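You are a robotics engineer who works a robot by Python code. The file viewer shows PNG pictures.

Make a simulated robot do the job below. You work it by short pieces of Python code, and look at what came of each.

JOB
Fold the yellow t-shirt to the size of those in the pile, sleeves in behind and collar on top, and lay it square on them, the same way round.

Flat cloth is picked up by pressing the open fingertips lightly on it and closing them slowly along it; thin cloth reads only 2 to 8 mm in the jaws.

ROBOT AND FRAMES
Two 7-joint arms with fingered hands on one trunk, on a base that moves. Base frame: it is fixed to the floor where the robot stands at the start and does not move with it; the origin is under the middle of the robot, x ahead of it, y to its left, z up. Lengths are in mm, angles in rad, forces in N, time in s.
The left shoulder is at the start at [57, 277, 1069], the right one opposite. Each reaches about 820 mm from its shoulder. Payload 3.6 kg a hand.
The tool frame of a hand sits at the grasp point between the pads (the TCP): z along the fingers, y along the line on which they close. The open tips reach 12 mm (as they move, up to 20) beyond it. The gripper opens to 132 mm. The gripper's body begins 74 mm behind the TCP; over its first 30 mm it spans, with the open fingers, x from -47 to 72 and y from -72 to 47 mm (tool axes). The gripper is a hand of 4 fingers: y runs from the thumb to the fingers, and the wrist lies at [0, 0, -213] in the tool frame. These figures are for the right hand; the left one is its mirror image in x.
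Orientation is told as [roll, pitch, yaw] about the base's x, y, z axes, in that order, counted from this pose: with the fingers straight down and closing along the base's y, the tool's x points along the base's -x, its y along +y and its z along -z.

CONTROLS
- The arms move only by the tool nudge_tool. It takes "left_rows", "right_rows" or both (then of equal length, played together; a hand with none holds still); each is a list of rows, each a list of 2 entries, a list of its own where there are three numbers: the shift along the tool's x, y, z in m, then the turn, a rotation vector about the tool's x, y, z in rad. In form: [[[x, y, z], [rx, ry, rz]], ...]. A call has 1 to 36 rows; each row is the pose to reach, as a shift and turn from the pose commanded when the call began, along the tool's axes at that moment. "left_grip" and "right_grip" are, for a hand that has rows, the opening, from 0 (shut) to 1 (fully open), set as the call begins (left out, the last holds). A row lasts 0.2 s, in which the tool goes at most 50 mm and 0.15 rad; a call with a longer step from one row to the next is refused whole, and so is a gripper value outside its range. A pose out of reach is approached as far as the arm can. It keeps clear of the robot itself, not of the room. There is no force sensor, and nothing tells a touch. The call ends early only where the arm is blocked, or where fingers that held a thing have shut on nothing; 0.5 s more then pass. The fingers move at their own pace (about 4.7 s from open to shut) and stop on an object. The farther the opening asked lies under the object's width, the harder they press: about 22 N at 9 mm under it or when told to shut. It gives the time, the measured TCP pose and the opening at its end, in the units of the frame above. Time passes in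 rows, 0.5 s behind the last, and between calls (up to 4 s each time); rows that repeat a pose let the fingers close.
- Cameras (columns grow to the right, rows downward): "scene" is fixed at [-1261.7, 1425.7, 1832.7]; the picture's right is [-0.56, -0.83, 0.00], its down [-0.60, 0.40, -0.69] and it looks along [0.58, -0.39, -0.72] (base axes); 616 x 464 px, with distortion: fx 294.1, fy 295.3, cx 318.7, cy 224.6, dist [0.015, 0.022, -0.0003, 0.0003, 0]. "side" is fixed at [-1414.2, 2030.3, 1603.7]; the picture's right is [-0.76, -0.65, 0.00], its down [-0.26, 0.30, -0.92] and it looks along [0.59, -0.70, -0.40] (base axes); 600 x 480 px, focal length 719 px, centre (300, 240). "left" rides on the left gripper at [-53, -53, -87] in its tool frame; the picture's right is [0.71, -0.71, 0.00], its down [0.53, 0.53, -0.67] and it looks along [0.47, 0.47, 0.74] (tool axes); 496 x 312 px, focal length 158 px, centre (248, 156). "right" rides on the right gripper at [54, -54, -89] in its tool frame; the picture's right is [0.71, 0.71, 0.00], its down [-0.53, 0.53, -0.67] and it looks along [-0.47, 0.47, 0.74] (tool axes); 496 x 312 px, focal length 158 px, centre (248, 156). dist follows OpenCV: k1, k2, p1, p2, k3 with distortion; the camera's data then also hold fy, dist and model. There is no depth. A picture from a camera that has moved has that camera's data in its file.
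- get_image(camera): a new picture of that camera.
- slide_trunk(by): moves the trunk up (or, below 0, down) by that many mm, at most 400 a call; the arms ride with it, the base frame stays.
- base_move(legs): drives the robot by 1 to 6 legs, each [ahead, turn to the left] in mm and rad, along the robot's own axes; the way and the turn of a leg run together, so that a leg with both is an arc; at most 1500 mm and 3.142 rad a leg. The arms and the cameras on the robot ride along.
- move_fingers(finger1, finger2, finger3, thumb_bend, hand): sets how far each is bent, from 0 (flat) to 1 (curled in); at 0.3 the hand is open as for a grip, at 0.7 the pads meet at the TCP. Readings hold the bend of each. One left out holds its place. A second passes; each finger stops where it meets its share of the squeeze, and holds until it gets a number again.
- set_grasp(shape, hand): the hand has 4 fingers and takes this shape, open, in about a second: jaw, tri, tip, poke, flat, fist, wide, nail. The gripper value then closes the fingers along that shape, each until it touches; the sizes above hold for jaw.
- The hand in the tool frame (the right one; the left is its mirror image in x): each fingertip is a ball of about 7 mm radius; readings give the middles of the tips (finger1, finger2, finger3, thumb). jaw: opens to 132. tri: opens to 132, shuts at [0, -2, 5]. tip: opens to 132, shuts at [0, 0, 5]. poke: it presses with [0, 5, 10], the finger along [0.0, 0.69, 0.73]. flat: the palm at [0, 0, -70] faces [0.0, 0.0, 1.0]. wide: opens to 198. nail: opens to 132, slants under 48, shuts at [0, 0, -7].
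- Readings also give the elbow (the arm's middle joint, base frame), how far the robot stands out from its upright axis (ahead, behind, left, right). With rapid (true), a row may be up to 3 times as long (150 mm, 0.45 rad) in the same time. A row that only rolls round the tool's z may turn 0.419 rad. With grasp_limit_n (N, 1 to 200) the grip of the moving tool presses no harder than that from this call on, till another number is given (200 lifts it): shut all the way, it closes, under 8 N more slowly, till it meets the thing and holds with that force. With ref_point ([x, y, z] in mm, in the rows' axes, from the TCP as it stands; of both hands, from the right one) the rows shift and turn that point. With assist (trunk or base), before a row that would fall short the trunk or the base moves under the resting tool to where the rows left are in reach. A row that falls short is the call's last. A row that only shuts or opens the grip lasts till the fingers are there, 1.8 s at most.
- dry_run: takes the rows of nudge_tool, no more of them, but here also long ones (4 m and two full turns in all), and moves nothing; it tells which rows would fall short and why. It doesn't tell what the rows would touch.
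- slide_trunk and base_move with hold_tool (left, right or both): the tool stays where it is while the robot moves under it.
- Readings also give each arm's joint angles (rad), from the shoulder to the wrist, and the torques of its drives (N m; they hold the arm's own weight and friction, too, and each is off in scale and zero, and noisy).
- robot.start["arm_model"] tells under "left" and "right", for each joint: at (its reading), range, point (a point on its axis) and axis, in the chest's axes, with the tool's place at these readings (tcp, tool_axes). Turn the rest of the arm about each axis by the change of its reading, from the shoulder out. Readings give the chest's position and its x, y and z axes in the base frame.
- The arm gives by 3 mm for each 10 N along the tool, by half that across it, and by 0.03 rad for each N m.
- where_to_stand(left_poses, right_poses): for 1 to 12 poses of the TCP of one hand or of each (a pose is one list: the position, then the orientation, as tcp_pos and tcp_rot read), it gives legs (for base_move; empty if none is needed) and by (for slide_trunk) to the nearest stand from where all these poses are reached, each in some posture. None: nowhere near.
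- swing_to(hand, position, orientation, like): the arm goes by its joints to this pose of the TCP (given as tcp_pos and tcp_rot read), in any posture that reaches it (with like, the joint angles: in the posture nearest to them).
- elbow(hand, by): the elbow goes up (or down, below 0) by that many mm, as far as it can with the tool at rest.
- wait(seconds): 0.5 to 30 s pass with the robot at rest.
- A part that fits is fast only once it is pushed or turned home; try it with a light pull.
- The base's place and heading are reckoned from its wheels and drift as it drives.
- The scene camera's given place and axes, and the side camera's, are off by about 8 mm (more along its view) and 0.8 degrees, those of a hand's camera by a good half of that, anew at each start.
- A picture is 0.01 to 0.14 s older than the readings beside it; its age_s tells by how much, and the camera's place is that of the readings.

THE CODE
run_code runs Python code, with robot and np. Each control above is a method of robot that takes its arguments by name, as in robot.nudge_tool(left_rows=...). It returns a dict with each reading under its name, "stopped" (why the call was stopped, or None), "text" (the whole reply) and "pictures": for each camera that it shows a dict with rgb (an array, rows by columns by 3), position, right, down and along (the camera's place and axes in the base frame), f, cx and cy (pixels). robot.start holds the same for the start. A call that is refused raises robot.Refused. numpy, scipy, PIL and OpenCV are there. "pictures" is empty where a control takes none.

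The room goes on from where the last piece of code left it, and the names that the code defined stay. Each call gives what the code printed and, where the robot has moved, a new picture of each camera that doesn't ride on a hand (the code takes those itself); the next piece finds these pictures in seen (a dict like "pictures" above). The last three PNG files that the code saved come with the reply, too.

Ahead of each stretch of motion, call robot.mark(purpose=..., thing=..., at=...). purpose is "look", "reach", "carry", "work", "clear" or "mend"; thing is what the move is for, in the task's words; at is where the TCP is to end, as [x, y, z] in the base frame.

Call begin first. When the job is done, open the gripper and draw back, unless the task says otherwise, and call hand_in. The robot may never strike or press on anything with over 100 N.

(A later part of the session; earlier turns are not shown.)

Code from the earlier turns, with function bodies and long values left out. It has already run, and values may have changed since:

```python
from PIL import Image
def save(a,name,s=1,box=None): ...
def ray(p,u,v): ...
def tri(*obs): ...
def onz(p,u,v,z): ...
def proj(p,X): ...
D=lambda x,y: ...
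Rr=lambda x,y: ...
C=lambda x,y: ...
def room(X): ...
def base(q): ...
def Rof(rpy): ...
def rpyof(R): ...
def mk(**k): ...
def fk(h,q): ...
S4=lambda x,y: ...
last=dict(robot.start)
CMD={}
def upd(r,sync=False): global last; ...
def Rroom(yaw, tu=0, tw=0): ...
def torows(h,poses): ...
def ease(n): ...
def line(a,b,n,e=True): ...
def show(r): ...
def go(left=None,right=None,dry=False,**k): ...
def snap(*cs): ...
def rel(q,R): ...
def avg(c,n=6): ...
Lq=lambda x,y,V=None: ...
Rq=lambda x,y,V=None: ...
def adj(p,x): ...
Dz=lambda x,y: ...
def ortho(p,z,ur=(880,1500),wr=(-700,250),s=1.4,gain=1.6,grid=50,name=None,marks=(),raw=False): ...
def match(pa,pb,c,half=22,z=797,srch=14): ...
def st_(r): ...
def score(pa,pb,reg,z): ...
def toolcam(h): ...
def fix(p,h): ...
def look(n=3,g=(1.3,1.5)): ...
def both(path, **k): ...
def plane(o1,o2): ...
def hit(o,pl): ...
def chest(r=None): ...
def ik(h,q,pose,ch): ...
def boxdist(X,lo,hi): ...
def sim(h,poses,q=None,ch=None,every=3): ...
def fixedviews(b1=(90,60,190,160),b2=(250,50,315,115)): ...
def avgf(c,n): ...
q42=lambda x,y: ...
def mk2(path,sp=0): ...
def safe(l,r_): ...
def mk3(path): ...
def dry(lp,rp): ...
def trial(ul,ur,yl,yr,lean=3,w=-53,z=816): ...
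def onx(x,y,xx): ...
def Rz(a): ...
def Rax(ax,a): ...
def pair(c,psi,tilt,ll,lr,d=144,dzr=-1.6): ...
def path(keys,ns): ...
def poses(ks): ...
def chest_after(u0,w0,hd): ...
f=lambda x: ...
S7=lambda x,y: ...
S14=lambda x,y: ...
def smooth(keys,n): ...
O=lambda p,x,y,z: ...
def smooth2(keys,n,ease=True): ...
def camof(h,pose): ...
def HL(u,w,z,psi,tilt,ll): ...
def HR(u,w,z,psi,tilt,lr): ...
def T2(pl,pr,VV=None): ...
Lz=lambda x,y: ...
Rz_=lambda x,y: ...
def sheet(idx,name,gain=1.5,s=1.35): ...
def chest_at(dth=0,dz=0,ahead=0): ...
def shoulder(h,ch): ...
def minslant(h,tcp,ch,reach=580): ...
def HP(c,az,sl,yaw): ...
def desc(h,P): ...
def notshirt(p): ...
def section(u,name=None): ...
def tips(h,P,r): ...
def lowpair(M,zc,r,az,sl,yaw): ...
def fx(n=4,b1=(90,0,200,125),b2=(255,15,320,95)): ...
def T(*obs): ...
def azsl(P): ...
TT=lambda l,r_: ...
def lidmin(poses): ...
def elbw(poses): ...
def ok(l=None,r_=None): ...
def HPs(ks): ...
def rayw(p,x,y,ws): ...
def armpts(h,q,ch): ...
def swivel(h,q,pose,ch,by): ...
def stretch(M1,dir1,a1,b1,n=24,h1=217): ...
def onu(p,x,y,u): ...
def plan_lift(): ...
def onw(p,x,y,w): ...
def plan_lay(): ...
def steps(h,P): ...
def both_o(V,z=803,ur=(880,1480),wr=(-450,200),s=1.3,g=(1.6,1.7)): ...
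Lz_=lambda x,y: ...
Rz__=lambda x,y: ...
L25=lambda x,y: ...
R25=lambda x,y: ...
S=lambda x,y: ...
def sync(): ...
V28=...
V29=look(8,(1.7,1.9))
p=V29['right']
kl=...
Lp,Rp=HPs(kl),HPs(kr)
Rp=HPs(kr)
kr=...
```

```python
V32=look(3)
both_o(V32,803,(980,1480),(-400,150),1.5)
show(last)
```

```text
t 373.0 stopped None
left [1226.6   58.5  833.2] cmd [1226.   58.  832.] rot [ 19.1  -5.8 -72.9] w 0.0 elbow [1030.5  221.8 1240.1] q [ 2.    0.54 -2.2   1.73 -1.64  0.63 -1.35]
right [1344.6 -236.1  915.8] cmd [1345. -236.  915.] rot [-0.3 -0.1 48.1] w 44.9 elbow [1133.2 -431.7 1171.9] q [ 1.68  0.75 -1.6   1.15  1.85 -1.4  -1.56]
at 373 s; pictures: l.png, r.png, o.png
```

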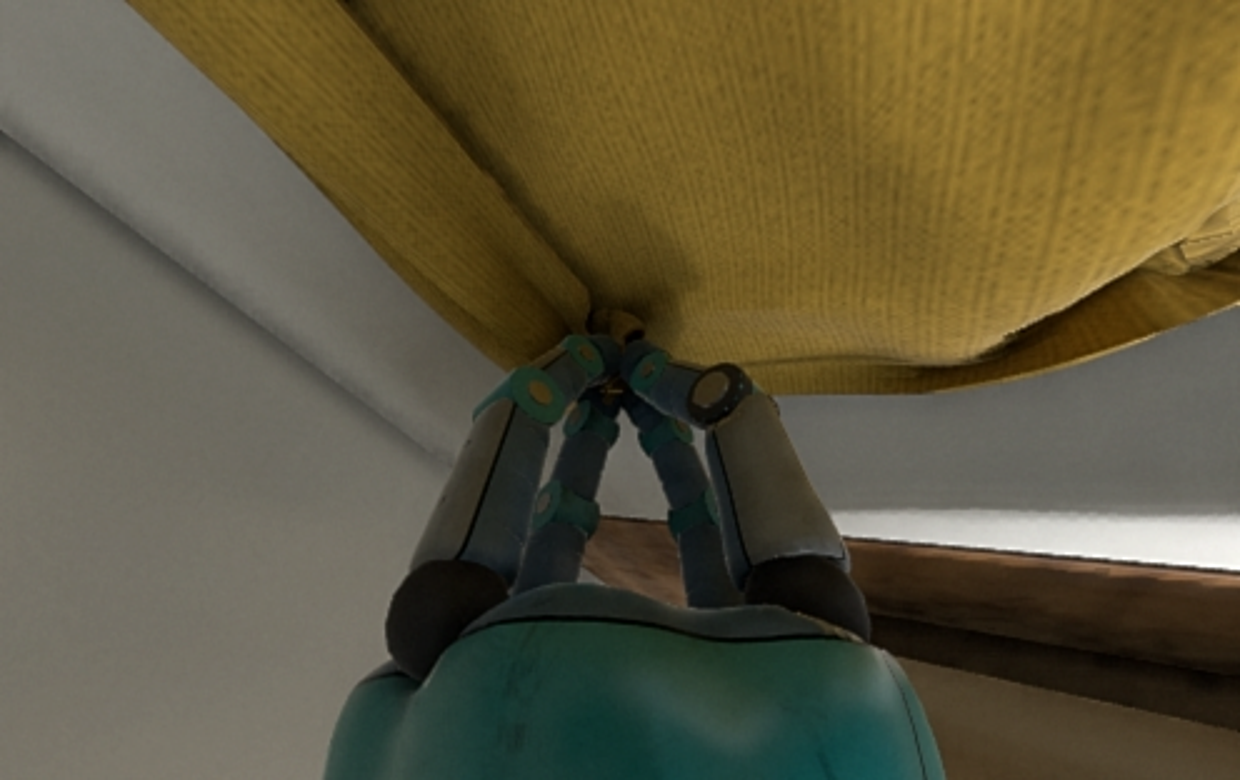

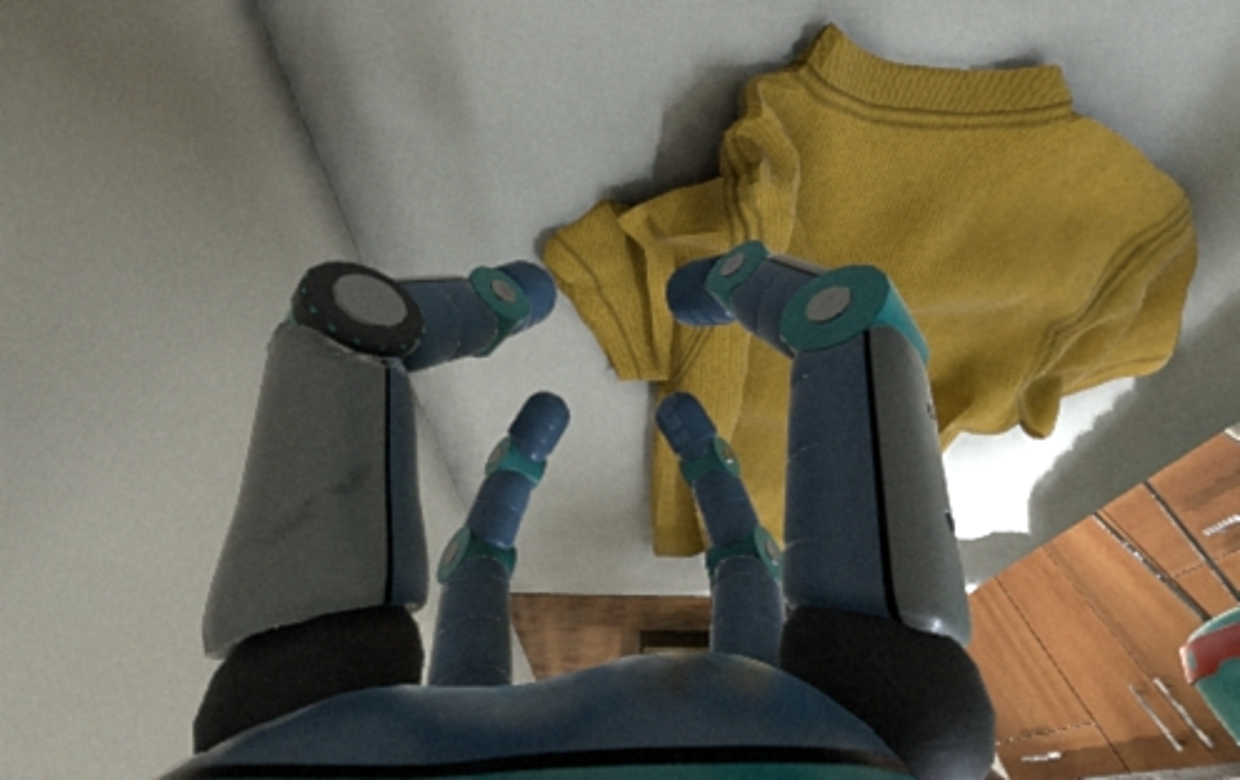

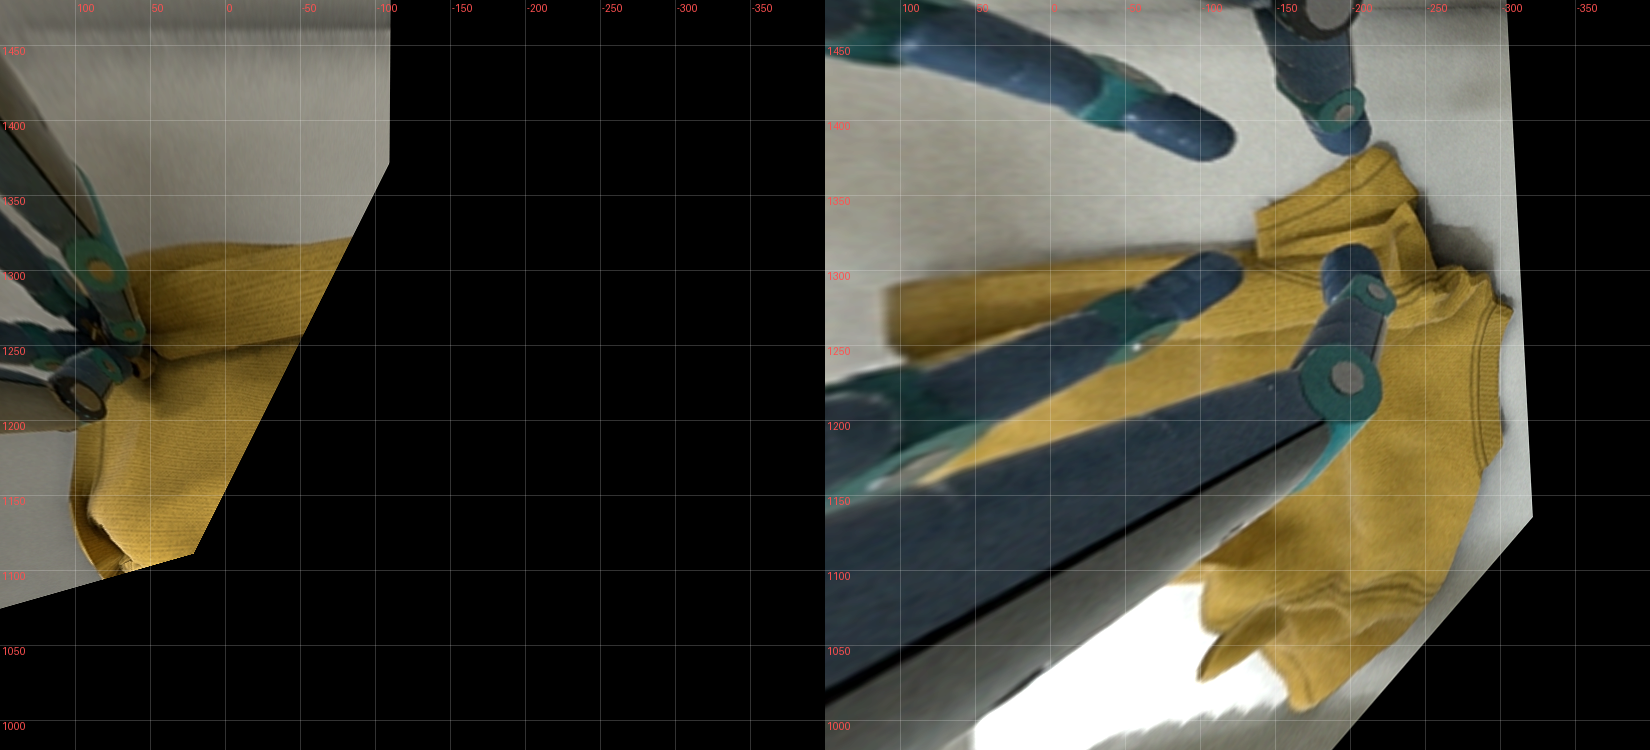

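```python
Vz={'right':fix(avg('right',8),'right')}
ortho(Vz['right'],805,(1230,1420),(-330,-110),5,1.8,20,'o.png')
P0=HP([1366,-219,809.5],0,0,48)
print(tips('right',P0,29))
d=line(CMD['right'],P0,8)
print(steps('right',d));ok(None,d)
```

```text
[[1347. -241.  804.]
 [1344. -200.  804.]
 [1385. -197.  804.]
 [1388. -238.  804.]]
(np.float64(16.8), np.float64(0.0))
reach True lid 999 relbow -427
at 373 s; pictures: scene, side, o.png
```

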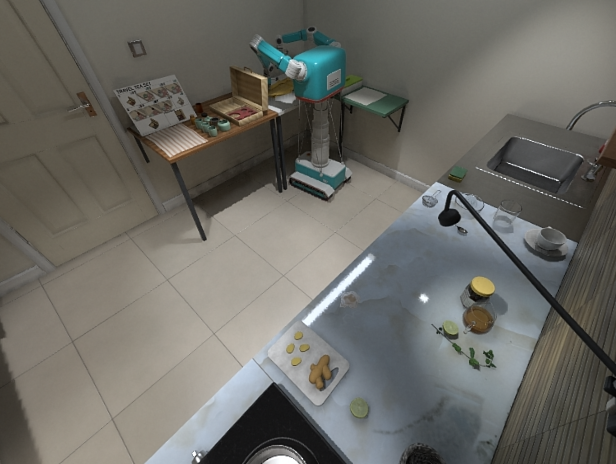

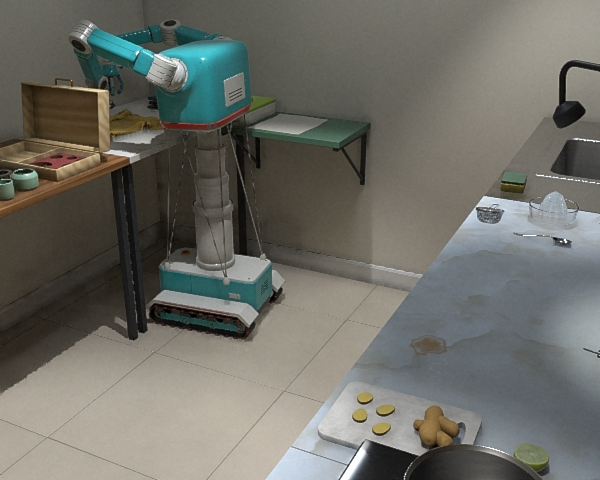

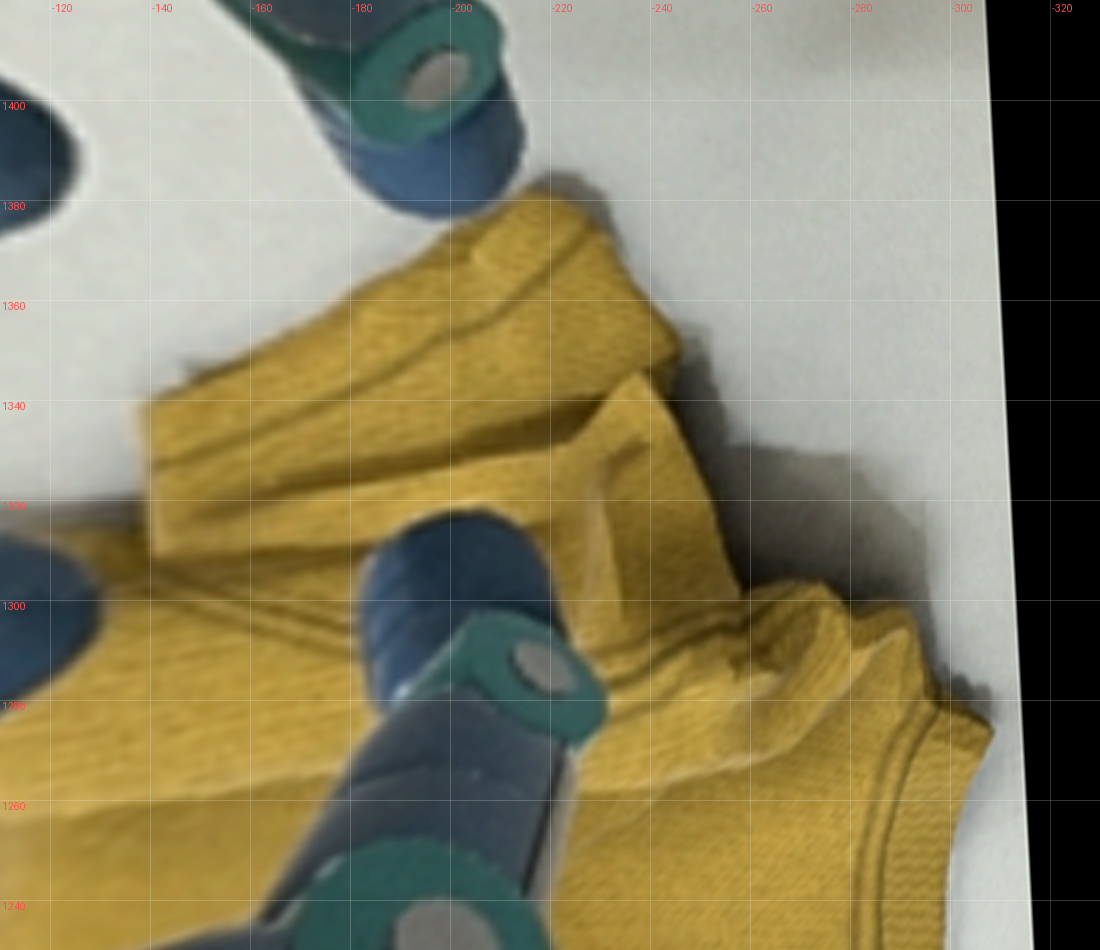

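```python
P0=HP([1365,-215,809.5],0,0,48)
d=line(CMD['right'],P0,7)
robot.mark(purpose='reach',thing='far sleeve of the yellow t-shirt',at=P0[0].tolist())
if ok(None,d):
    r=go(None,d,right_grip=0.29)
    if not r['stopped']:
        r=go(None,[P0]*10,right_grip=0.0)
V33=look(3)
```

```text
reach True lid 999 relbow -426
t 374.9 stopped None
left [1226.2   58.5  833.5] cmd [1226.   58.  832.] rot [ 19.1  -5.8 -72.9] w 0.0 elbow [1030.3  220.6 1240.1] q [ 2.    0.54 -2.2   1.73 -1.64  0.63 -1.35]
right [1364.4 -214.9  812.2] cmd [1365.  -215.   809.5] rot [-0.1 -0.1 48.2] w 37.8 elbow [1140.4 -382.1 1105. ] q [ 1.53  0.53 -1.64  0.87  1.81 -1.27 -1.66]
t 378.8 stopped None
left [1226.2   58.5  833.5] cmd [1226.   58.  832.] rot [ 19.1  -5.8 -72.9] w 0.0 elbow [1030.3  220.6 1240.1] q [ 2.    0.54 -2.2   1.73 -1.64  0.63 -1.35]
right [1365.3 -214.2  813.3] cmd [1365.  -215.   809.5] rot [-0.2 -0.2 48.2] w 0.0 elbow [1140.4 -382.  1106. ] q [ 1.53  0.53 -1.64  0.86  1.81 -1.27 -1.66]
at 379 s; pictures: scene, side, l.png, r.png
```

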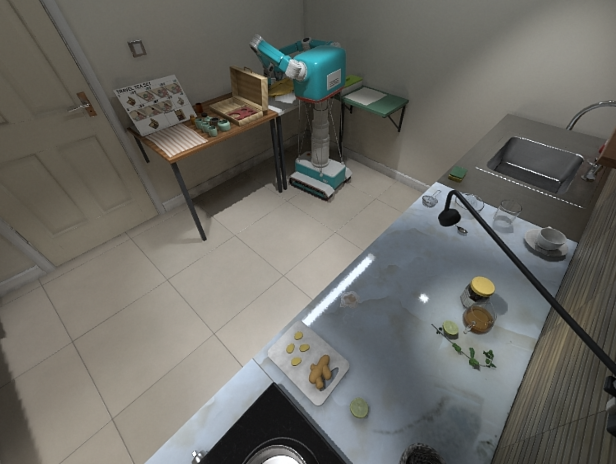

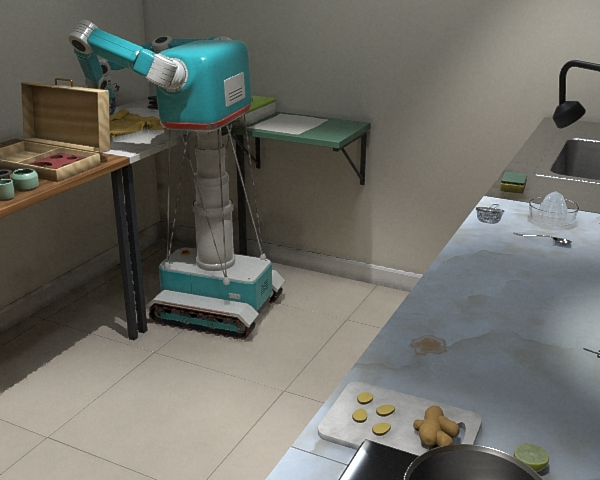

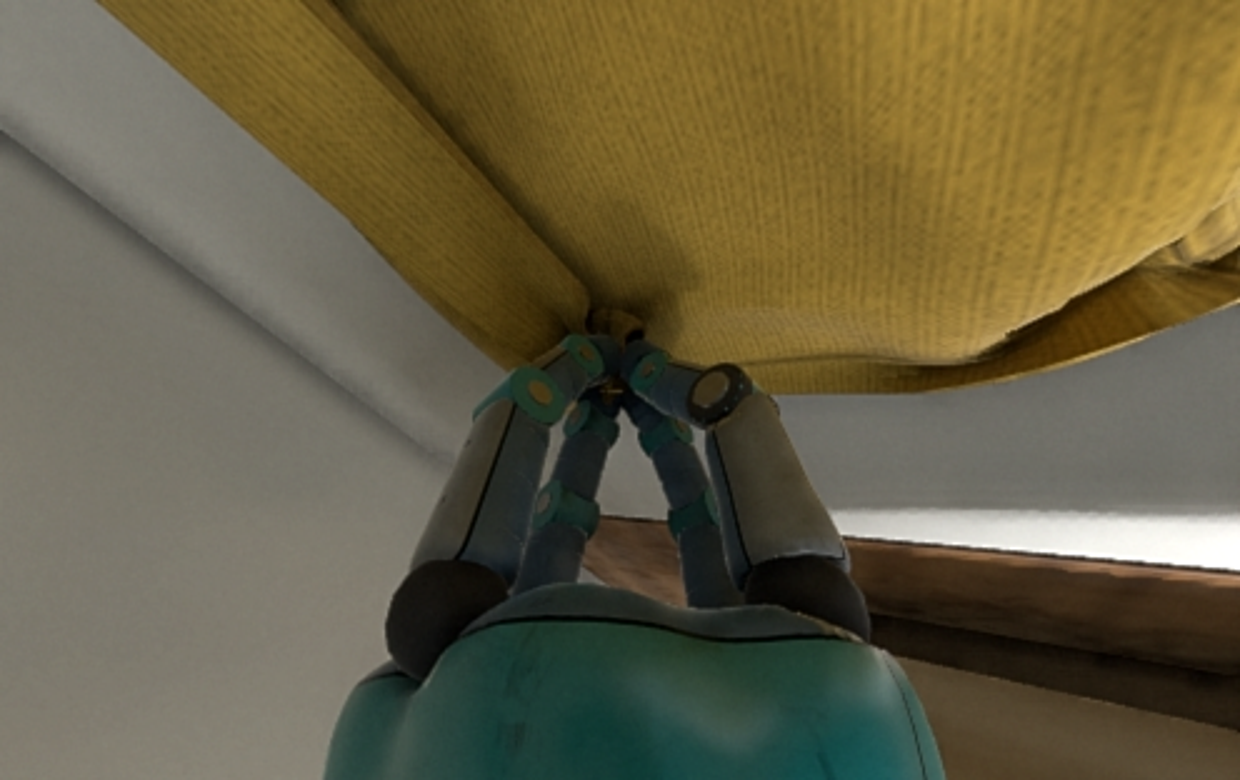

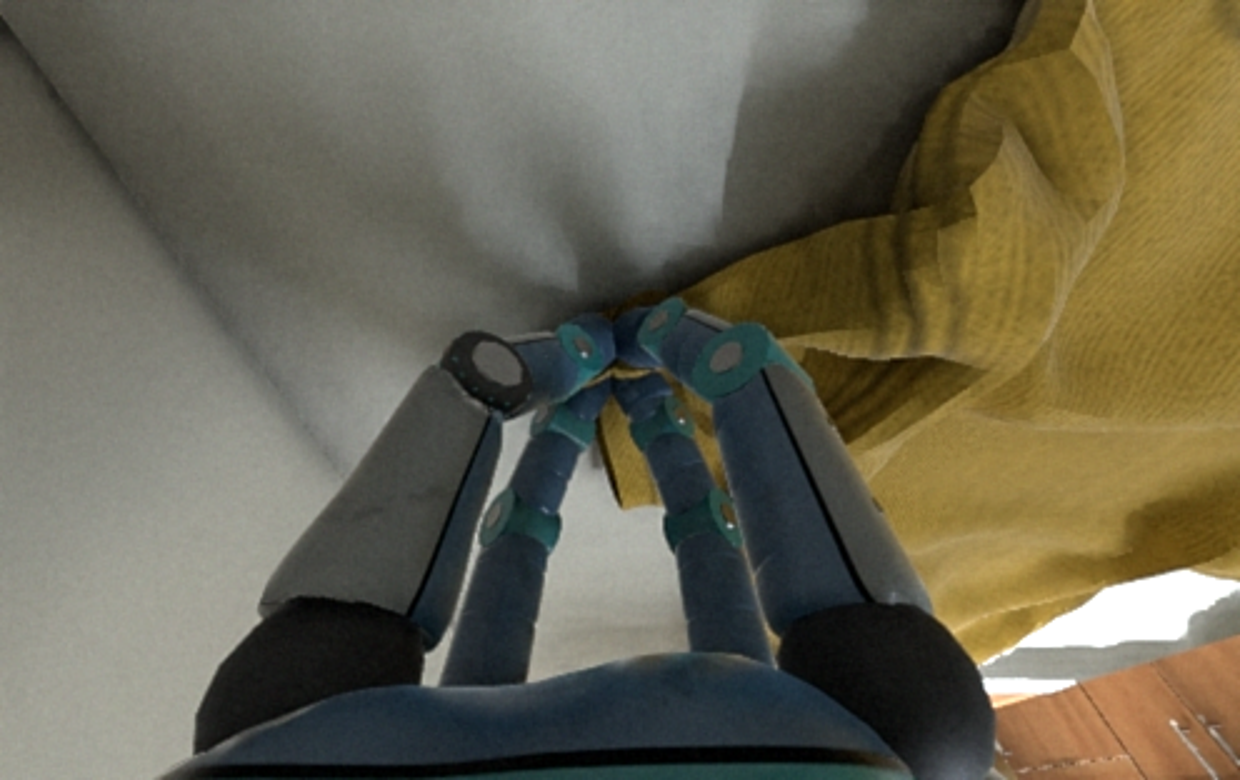

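```python
ks=smooth([[1365,-215,809.5,0,0,48],[1376,-214,850,0,8,48],[1400,-213,895,0,20,48]],8)
d=HPs(ks);print(steps('right',d));desc('right',d[-1])
robot.mark(purpose='work',thing='fold the far sleeve of the yellow t-shirt in',at=d[-1][0].tolist())
if ok(None,d):
    r=go(None,d)
V34=look(3)
ortho(V34['right'],803,(1100,1480),(-400,100),2,1.7,50,'o.png')
```

```text
(np.float64(17.8), np.float64(0.07))
right z [ 0.34 -0.   -0.94] cam [1374. -289.  979.] wrist [1327. -213. 1095.] tips30 [[1383.0, -235.0, 883.0], [1381.0, -193.0, 883.0], [1421.0, -191.0, 897.0], [1423.0, -233.0, 898.0]]
reach True lid 999 relbow -417
t 381.1 stopped None
left [1226.6   58.2  833.6] cmd [1226.   58.  832.] rot [ 19.1  -5.8 -73.1] w 0.0 elbow [1030.3  220.6 1240.1] q [ 2.    0.54 -2.2   1.73 -1.64  0.63 -1.35]
right [1400.  -212.9  896. ] cmd [1400. -213.  895.] rot [-15.1 -13.2  50. ] w 0.0 elbow [1135.3 -418.8 1169.9] q [ 1.69  0.71 -1.7   1.21  1.57 -1.09 -1.37]
at 381 s; pictures: scene, side, l.png, r.png, o.png
```

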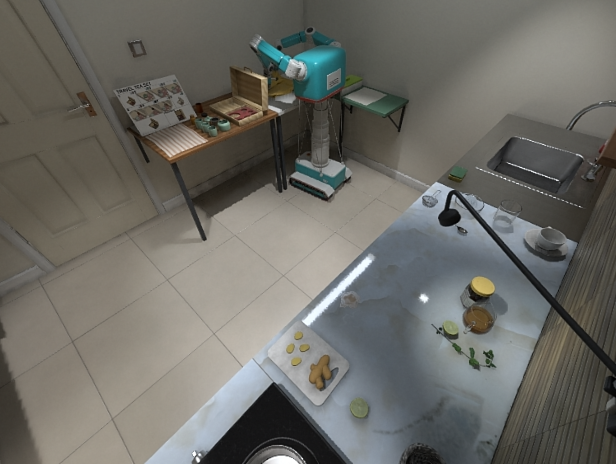

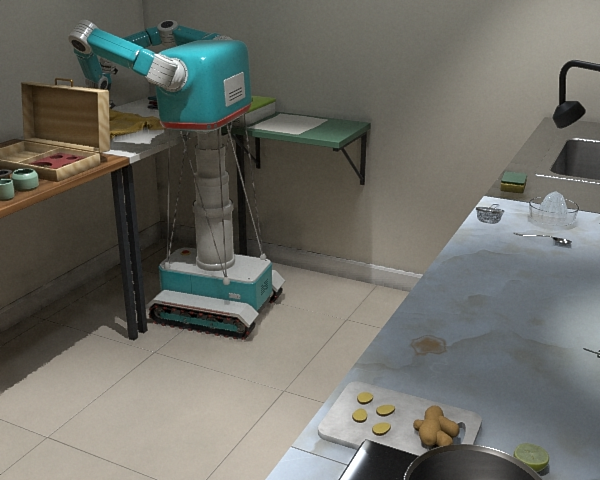

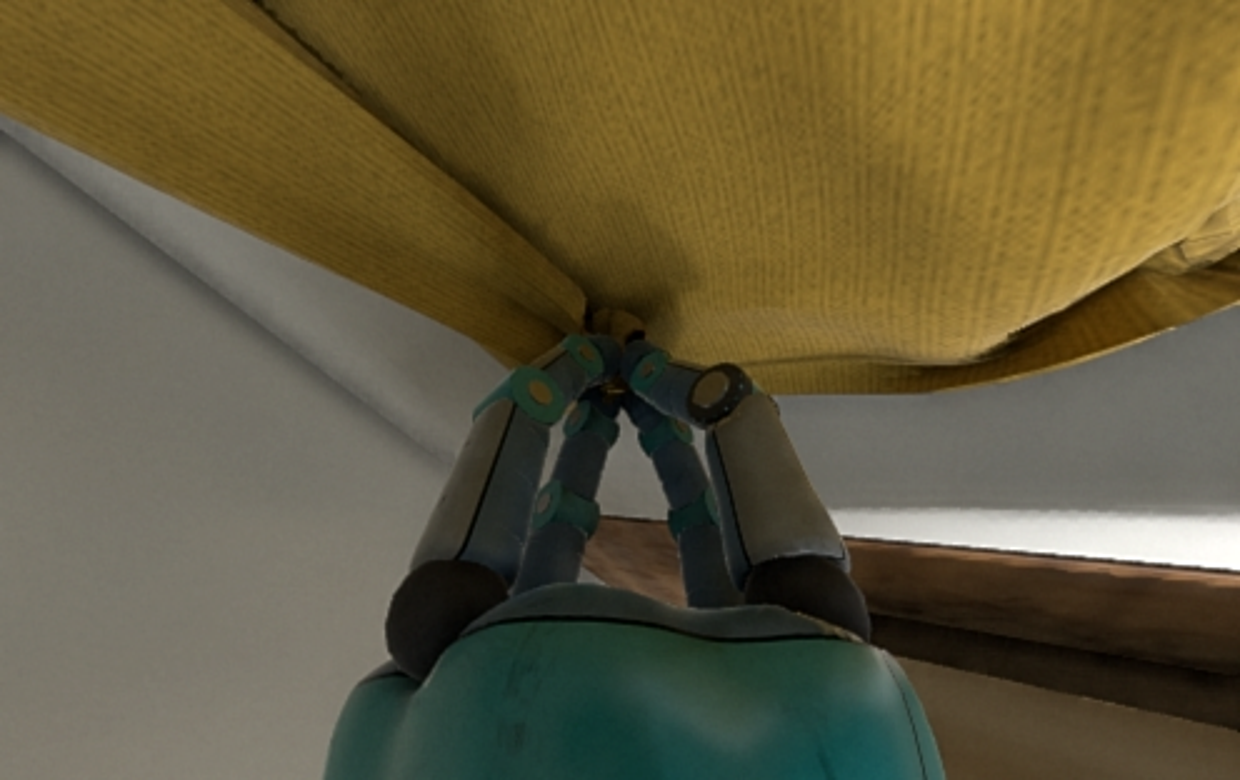

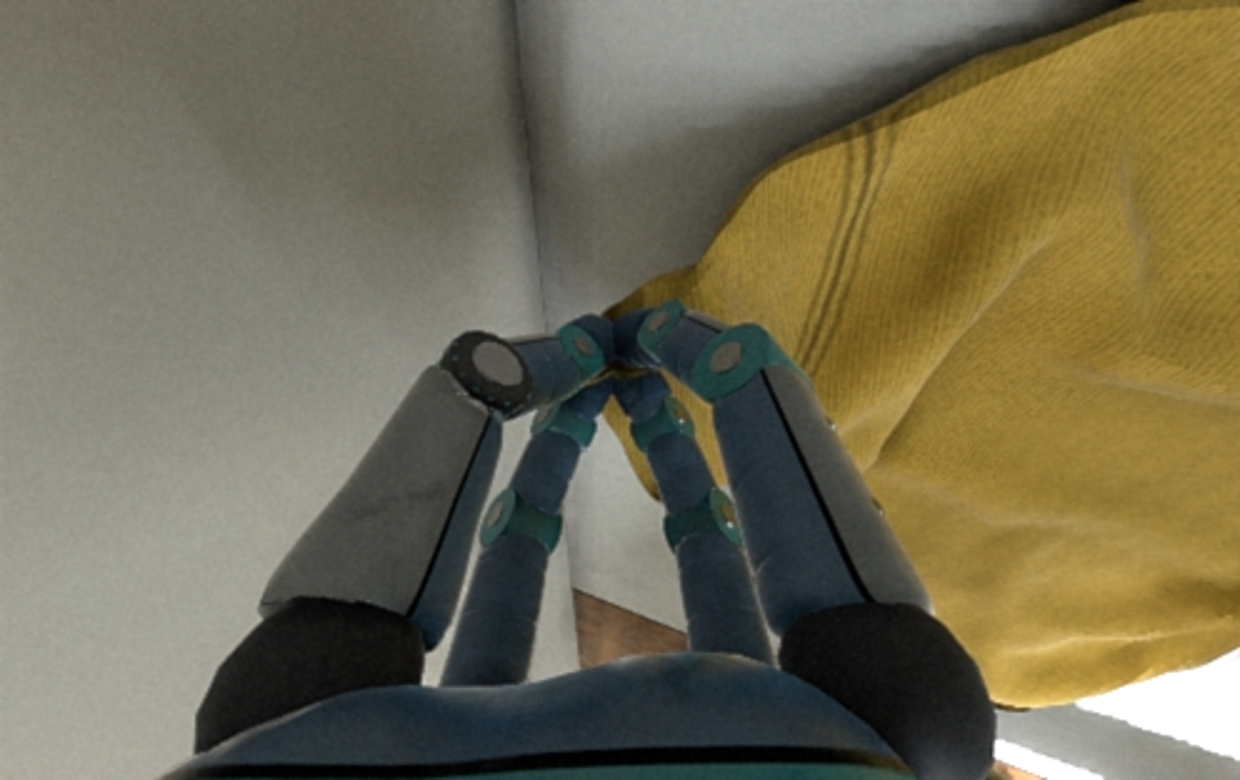

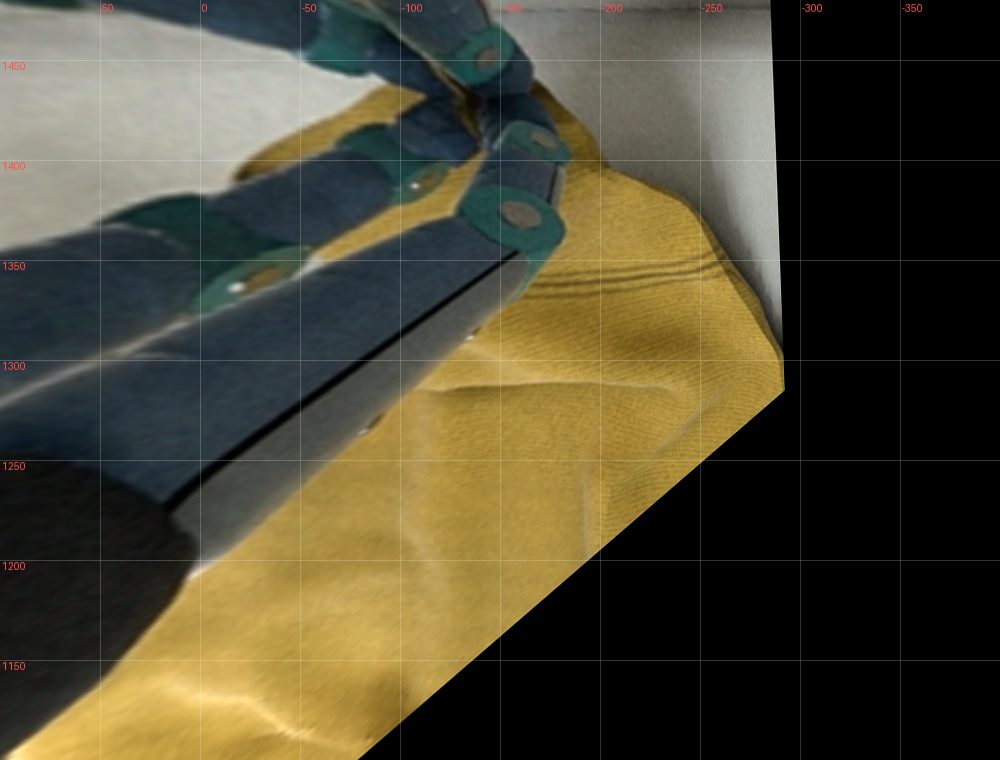

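```python
ks=smooth([[1400,-213,895,0,20,48],[1362,-215,936,0,10,48],[1310,-220,950,0,0,48],[1262,-224,938,0,0,48]],10)
d=HPs(ks);print(steps('right',d));desc('right',d[-1])
print([round(np.linalg.norm(p[0]-CMD['left'][0])) for p in d])
if ok(None,d):
    r=go(None,d)
V35=look(3)
ortho(V35['right'],803,(1100,1480),(-400,100),2,1.7,50,'o.png')
```

```text
(np.float64(24.6), np.float64(0.089))
right z [ 0. -0. -1.] cam [1266. -300. 1026.] wrist [1262. -224. 1151.] tips30 [[1242.0, -246.0, 933.0], [1240.0, -204.0, 933.0], [1282.0, -202.0, 933.0], [1284.0, -244.0, 933.0]]
[328, 326, 324, 322, 318, 314, 310, 306, 304, 303]
reach True lid 999 relbow -469
t 383.8 stopped None
left [1226.5   58.5  833.2] cmd [1226.   58.  832.] rot [ 19.1  -5.8 -72.9] w 0.0 elbow [1030.3  220.6 1240.1] q [ 2.    0.54 -2.2   1.73 -1.64  0.63 -1.35]
right [1261.8 -224.3  938.4] cmd [1262. -224.  938.] rot [ 0.3  0.  48.1] w 0.0 elbow [1117.2 -471.1 1204.9] q [ 1.75  0.9  -1.6   1.59  1.85 -1.36 -1.27]
at 384 s; pictures: scene, side, l.png, r.png, o.png
```

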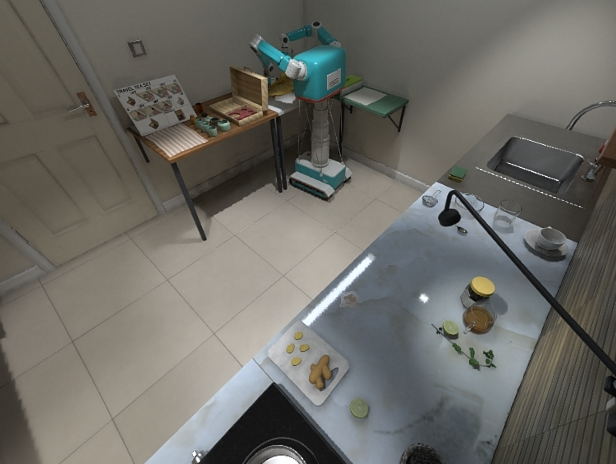

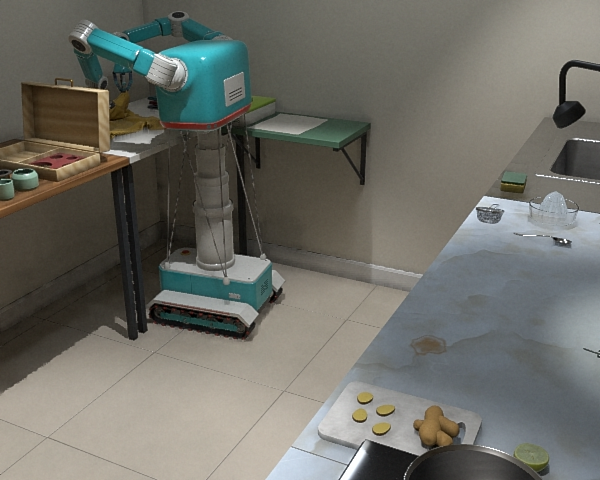

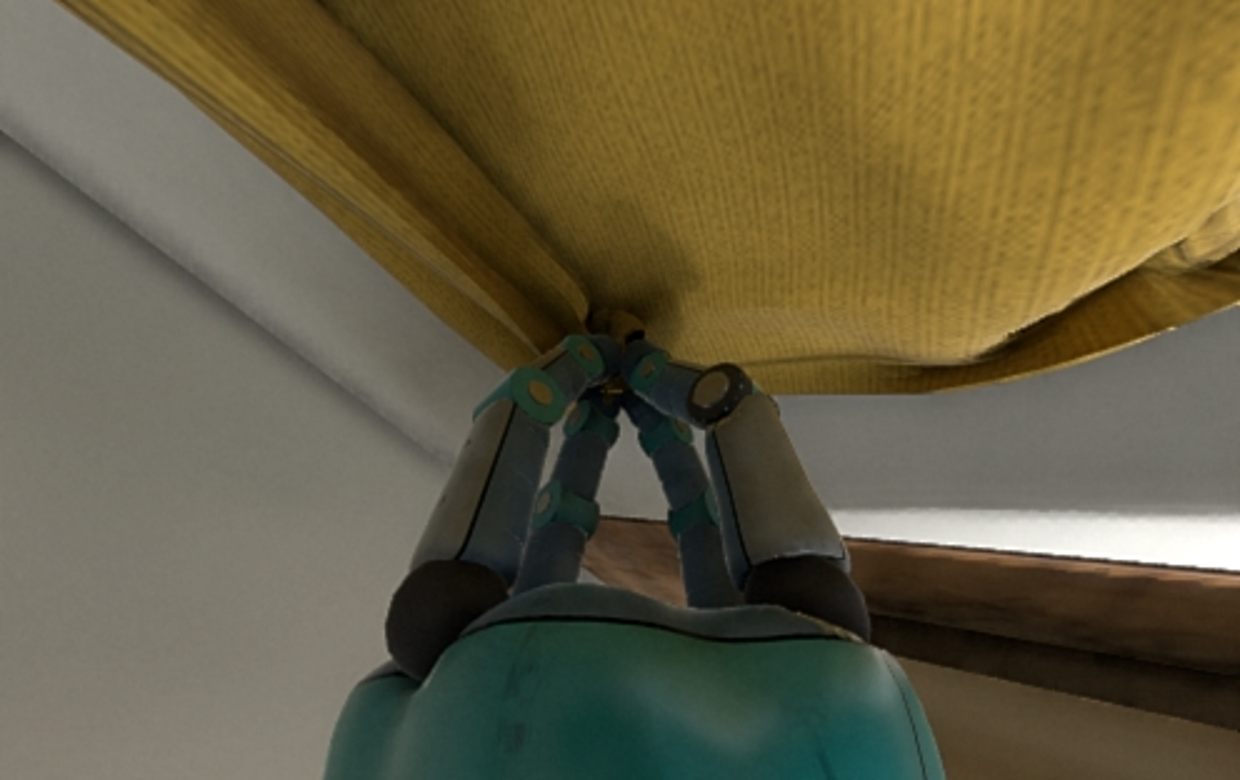

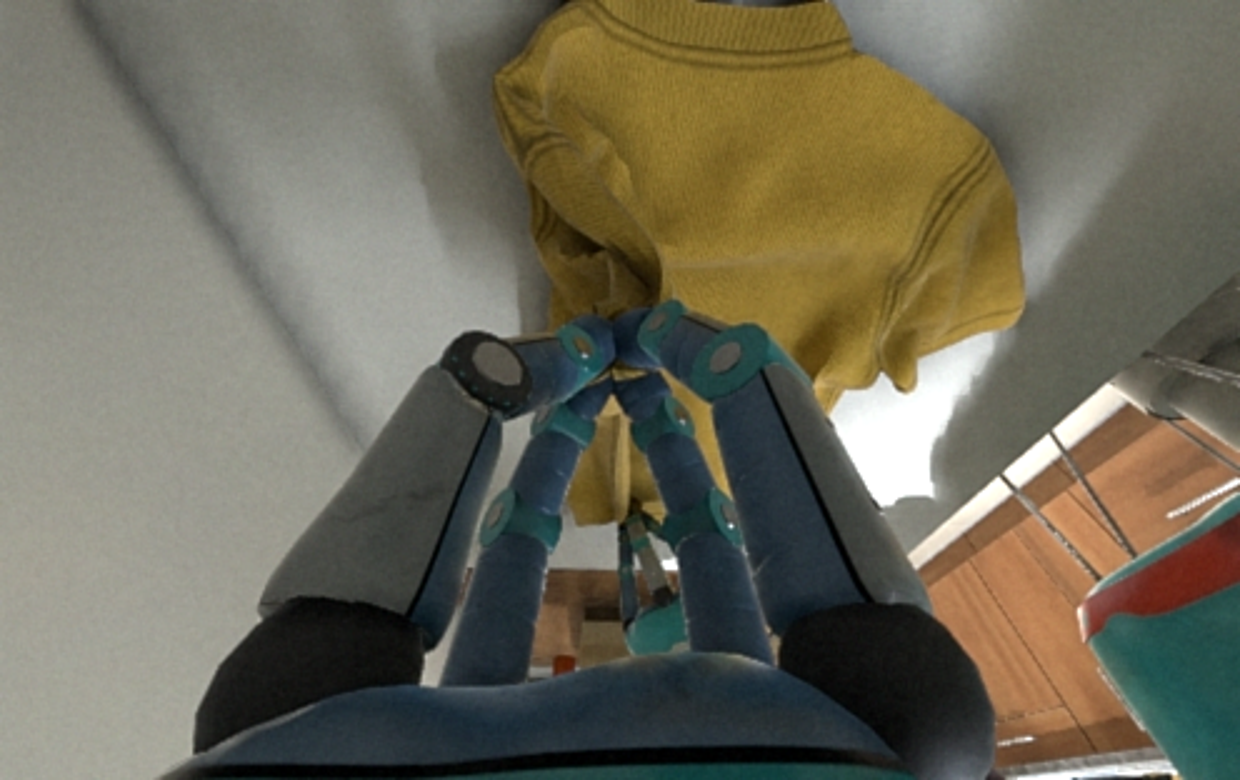

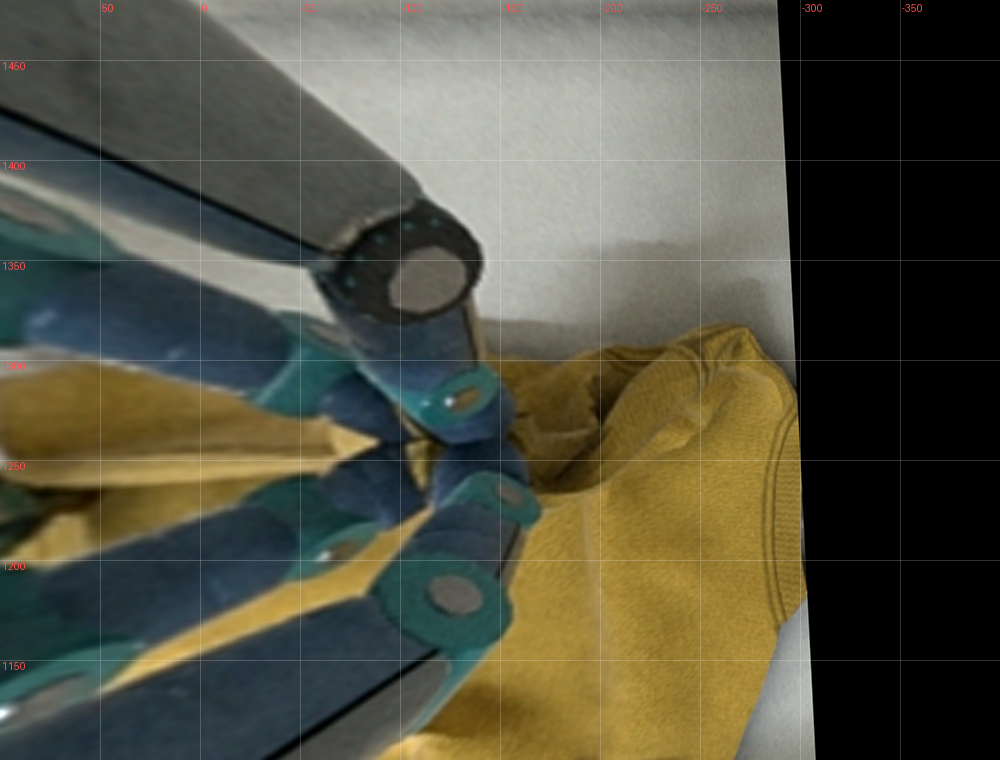

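```python
ks=smooth([[1262,-224,938,0,0,48],[1222,-226,903,0,0,48],[1195,-228,862,0,0,48],[1187,-228,834,0,0,48]],8)
d=HPs(ks);print(steps('right',d));desc('right',d[-1])
print([round(np.linalg.norm(p[0]-CMD['left'][0])) for p in d])
if ok(None,d):
    r=go(None,d)
V36=look(3)
both_o(V36,806,(1050,1400),(-350,150),1.7)
```

```text
(np.float64(29.1), np.float64(0.0))
right z [ 0.  0. -1.] cam [1191. -304.  922.] wrist [1187. -228. 1047.] tips30 [[1167.0, -250.0, 829.0], [1165.0, -208.0, 829.0], [1207.0, -206.0, 829.0], [1209.0, -248.0, 829.0]]
[302, 297, 293, 290, 289, 289, 289, 289]
reach True lid 999 relbow -487
t 386.3 stopped None
left [1226.5   58.5  833.3] cmd [1226.   58.  832.] rot [ 19.1  -5.8 -72.9] w 0.0 elbow [1030.3  220.6 1240.1] q [ 2.    0.54 -2.2   1.73 -1.64  0.63 -1.35]
right [1186.8 -227.8  834.6] cmd [1187. -228.  834.] rot [-0.1  0.1 48.2] w 0.0 elbow [1121.1 -484.5 1166. ] q [ 1.62  0.91 -1.71  1.9   1.61 -1.15 -0.98]
at 386 s; pictures: scene, side, l.png, r.png, o.png
```

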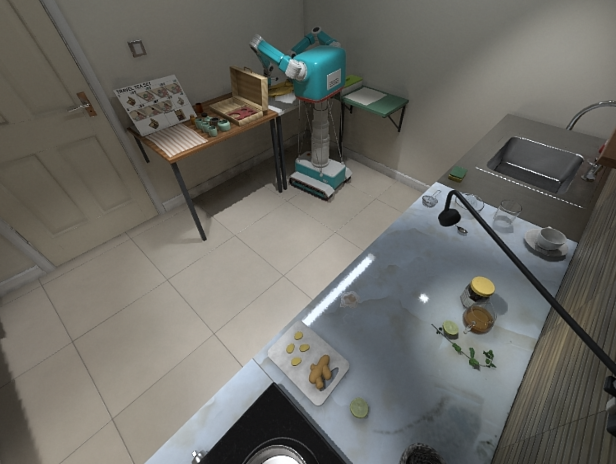

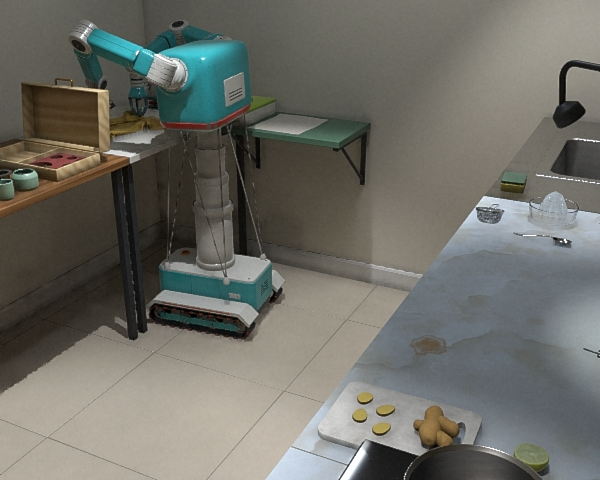

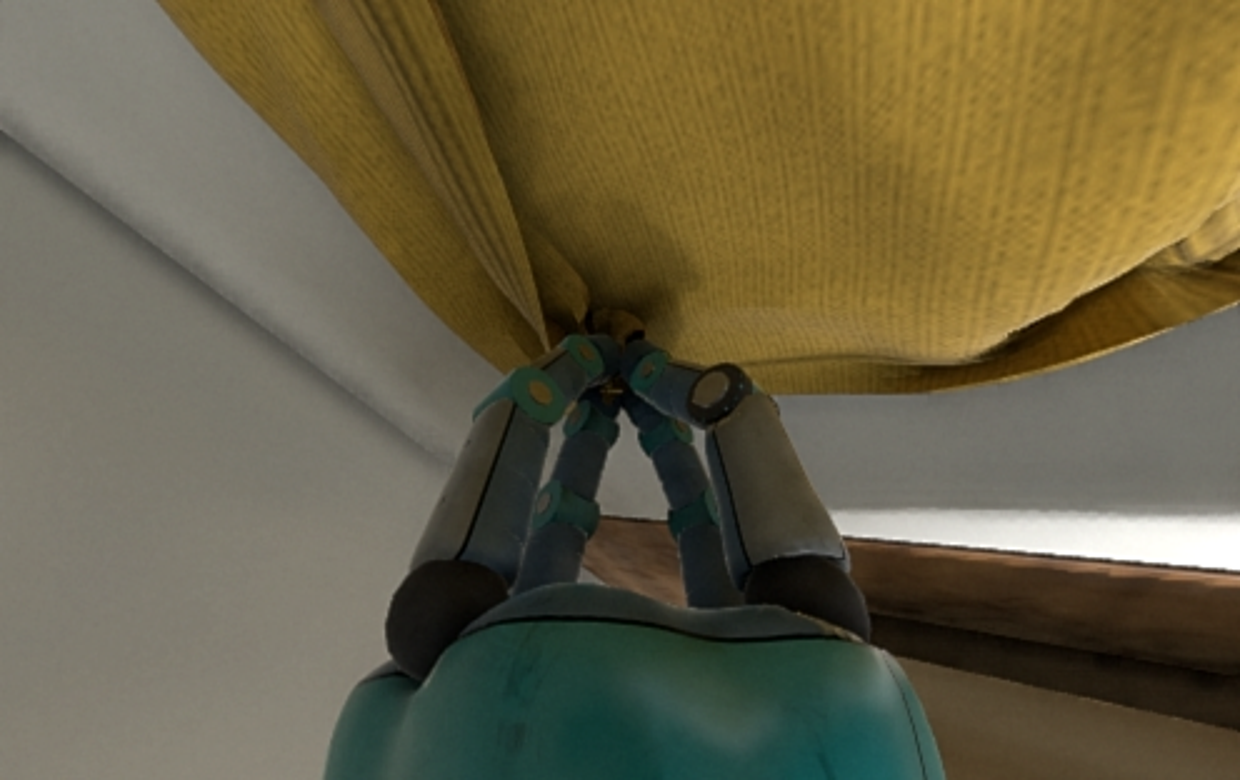

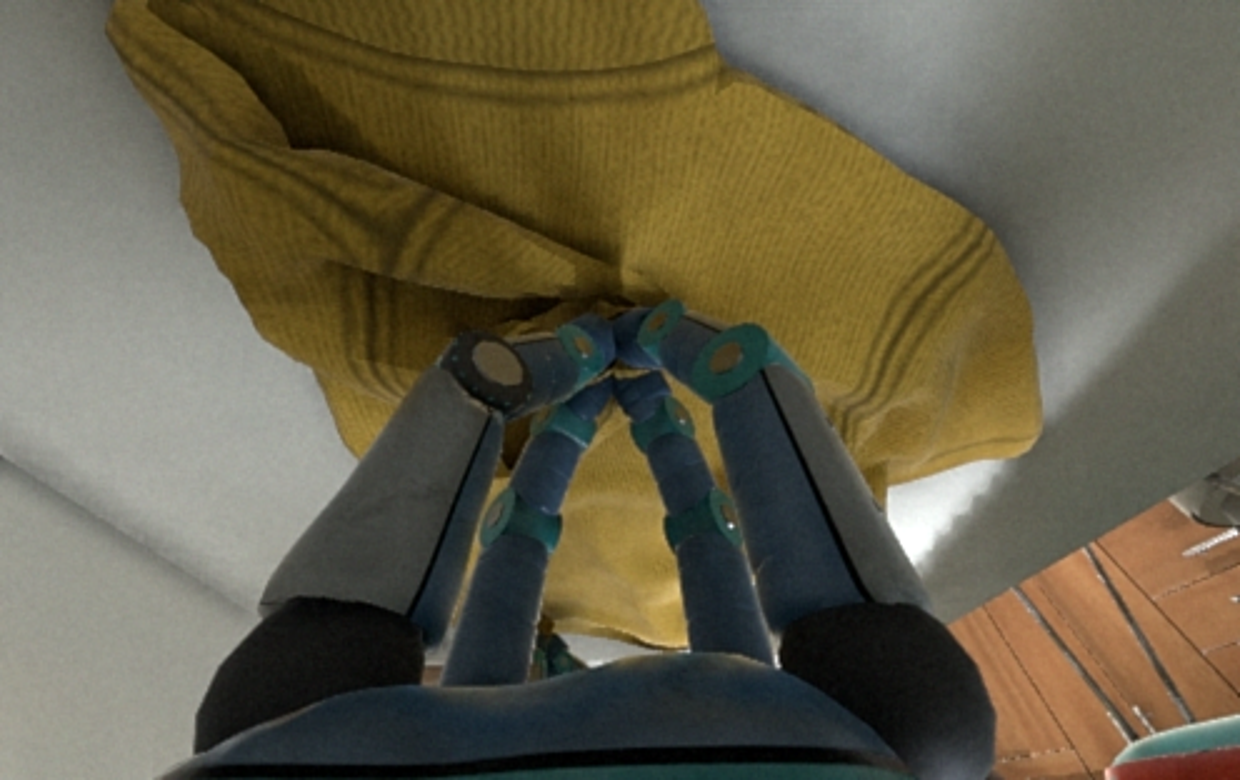

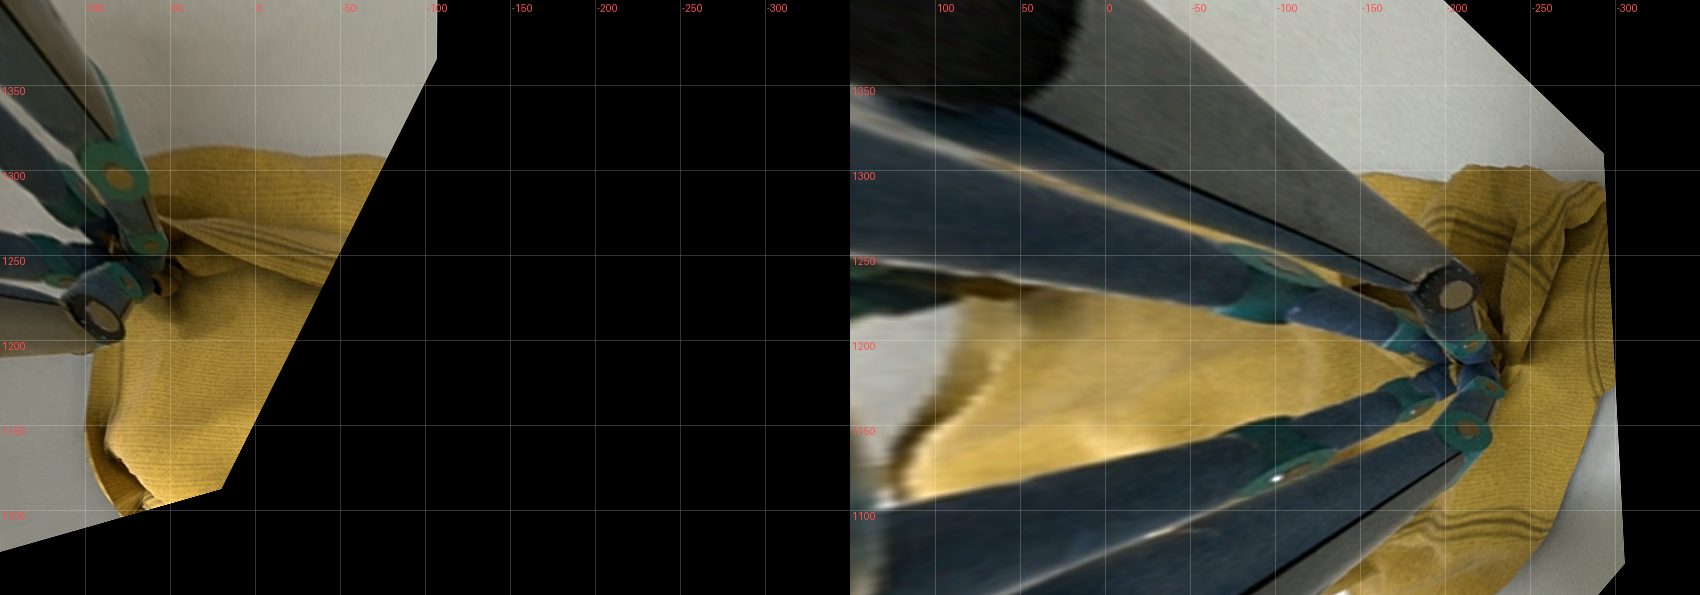

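```python
Vz={'right':fix(avg('right',8),'right')}
im=np.clip(Vz['right']['rgb']*1.9,0,255).astype(np.uint8)
Image.fromarray(im).crop((20,0,330,210)).resize((310*5,210*5),Image.BICUBIC).save('r.png')
ortho(Vz['right'],812,(1130,1340),(-310,-110),4.5,1.9,20,'o.png')
fx()
```

```text
at 386 s; pictures: r.png, o.png, f.png
```

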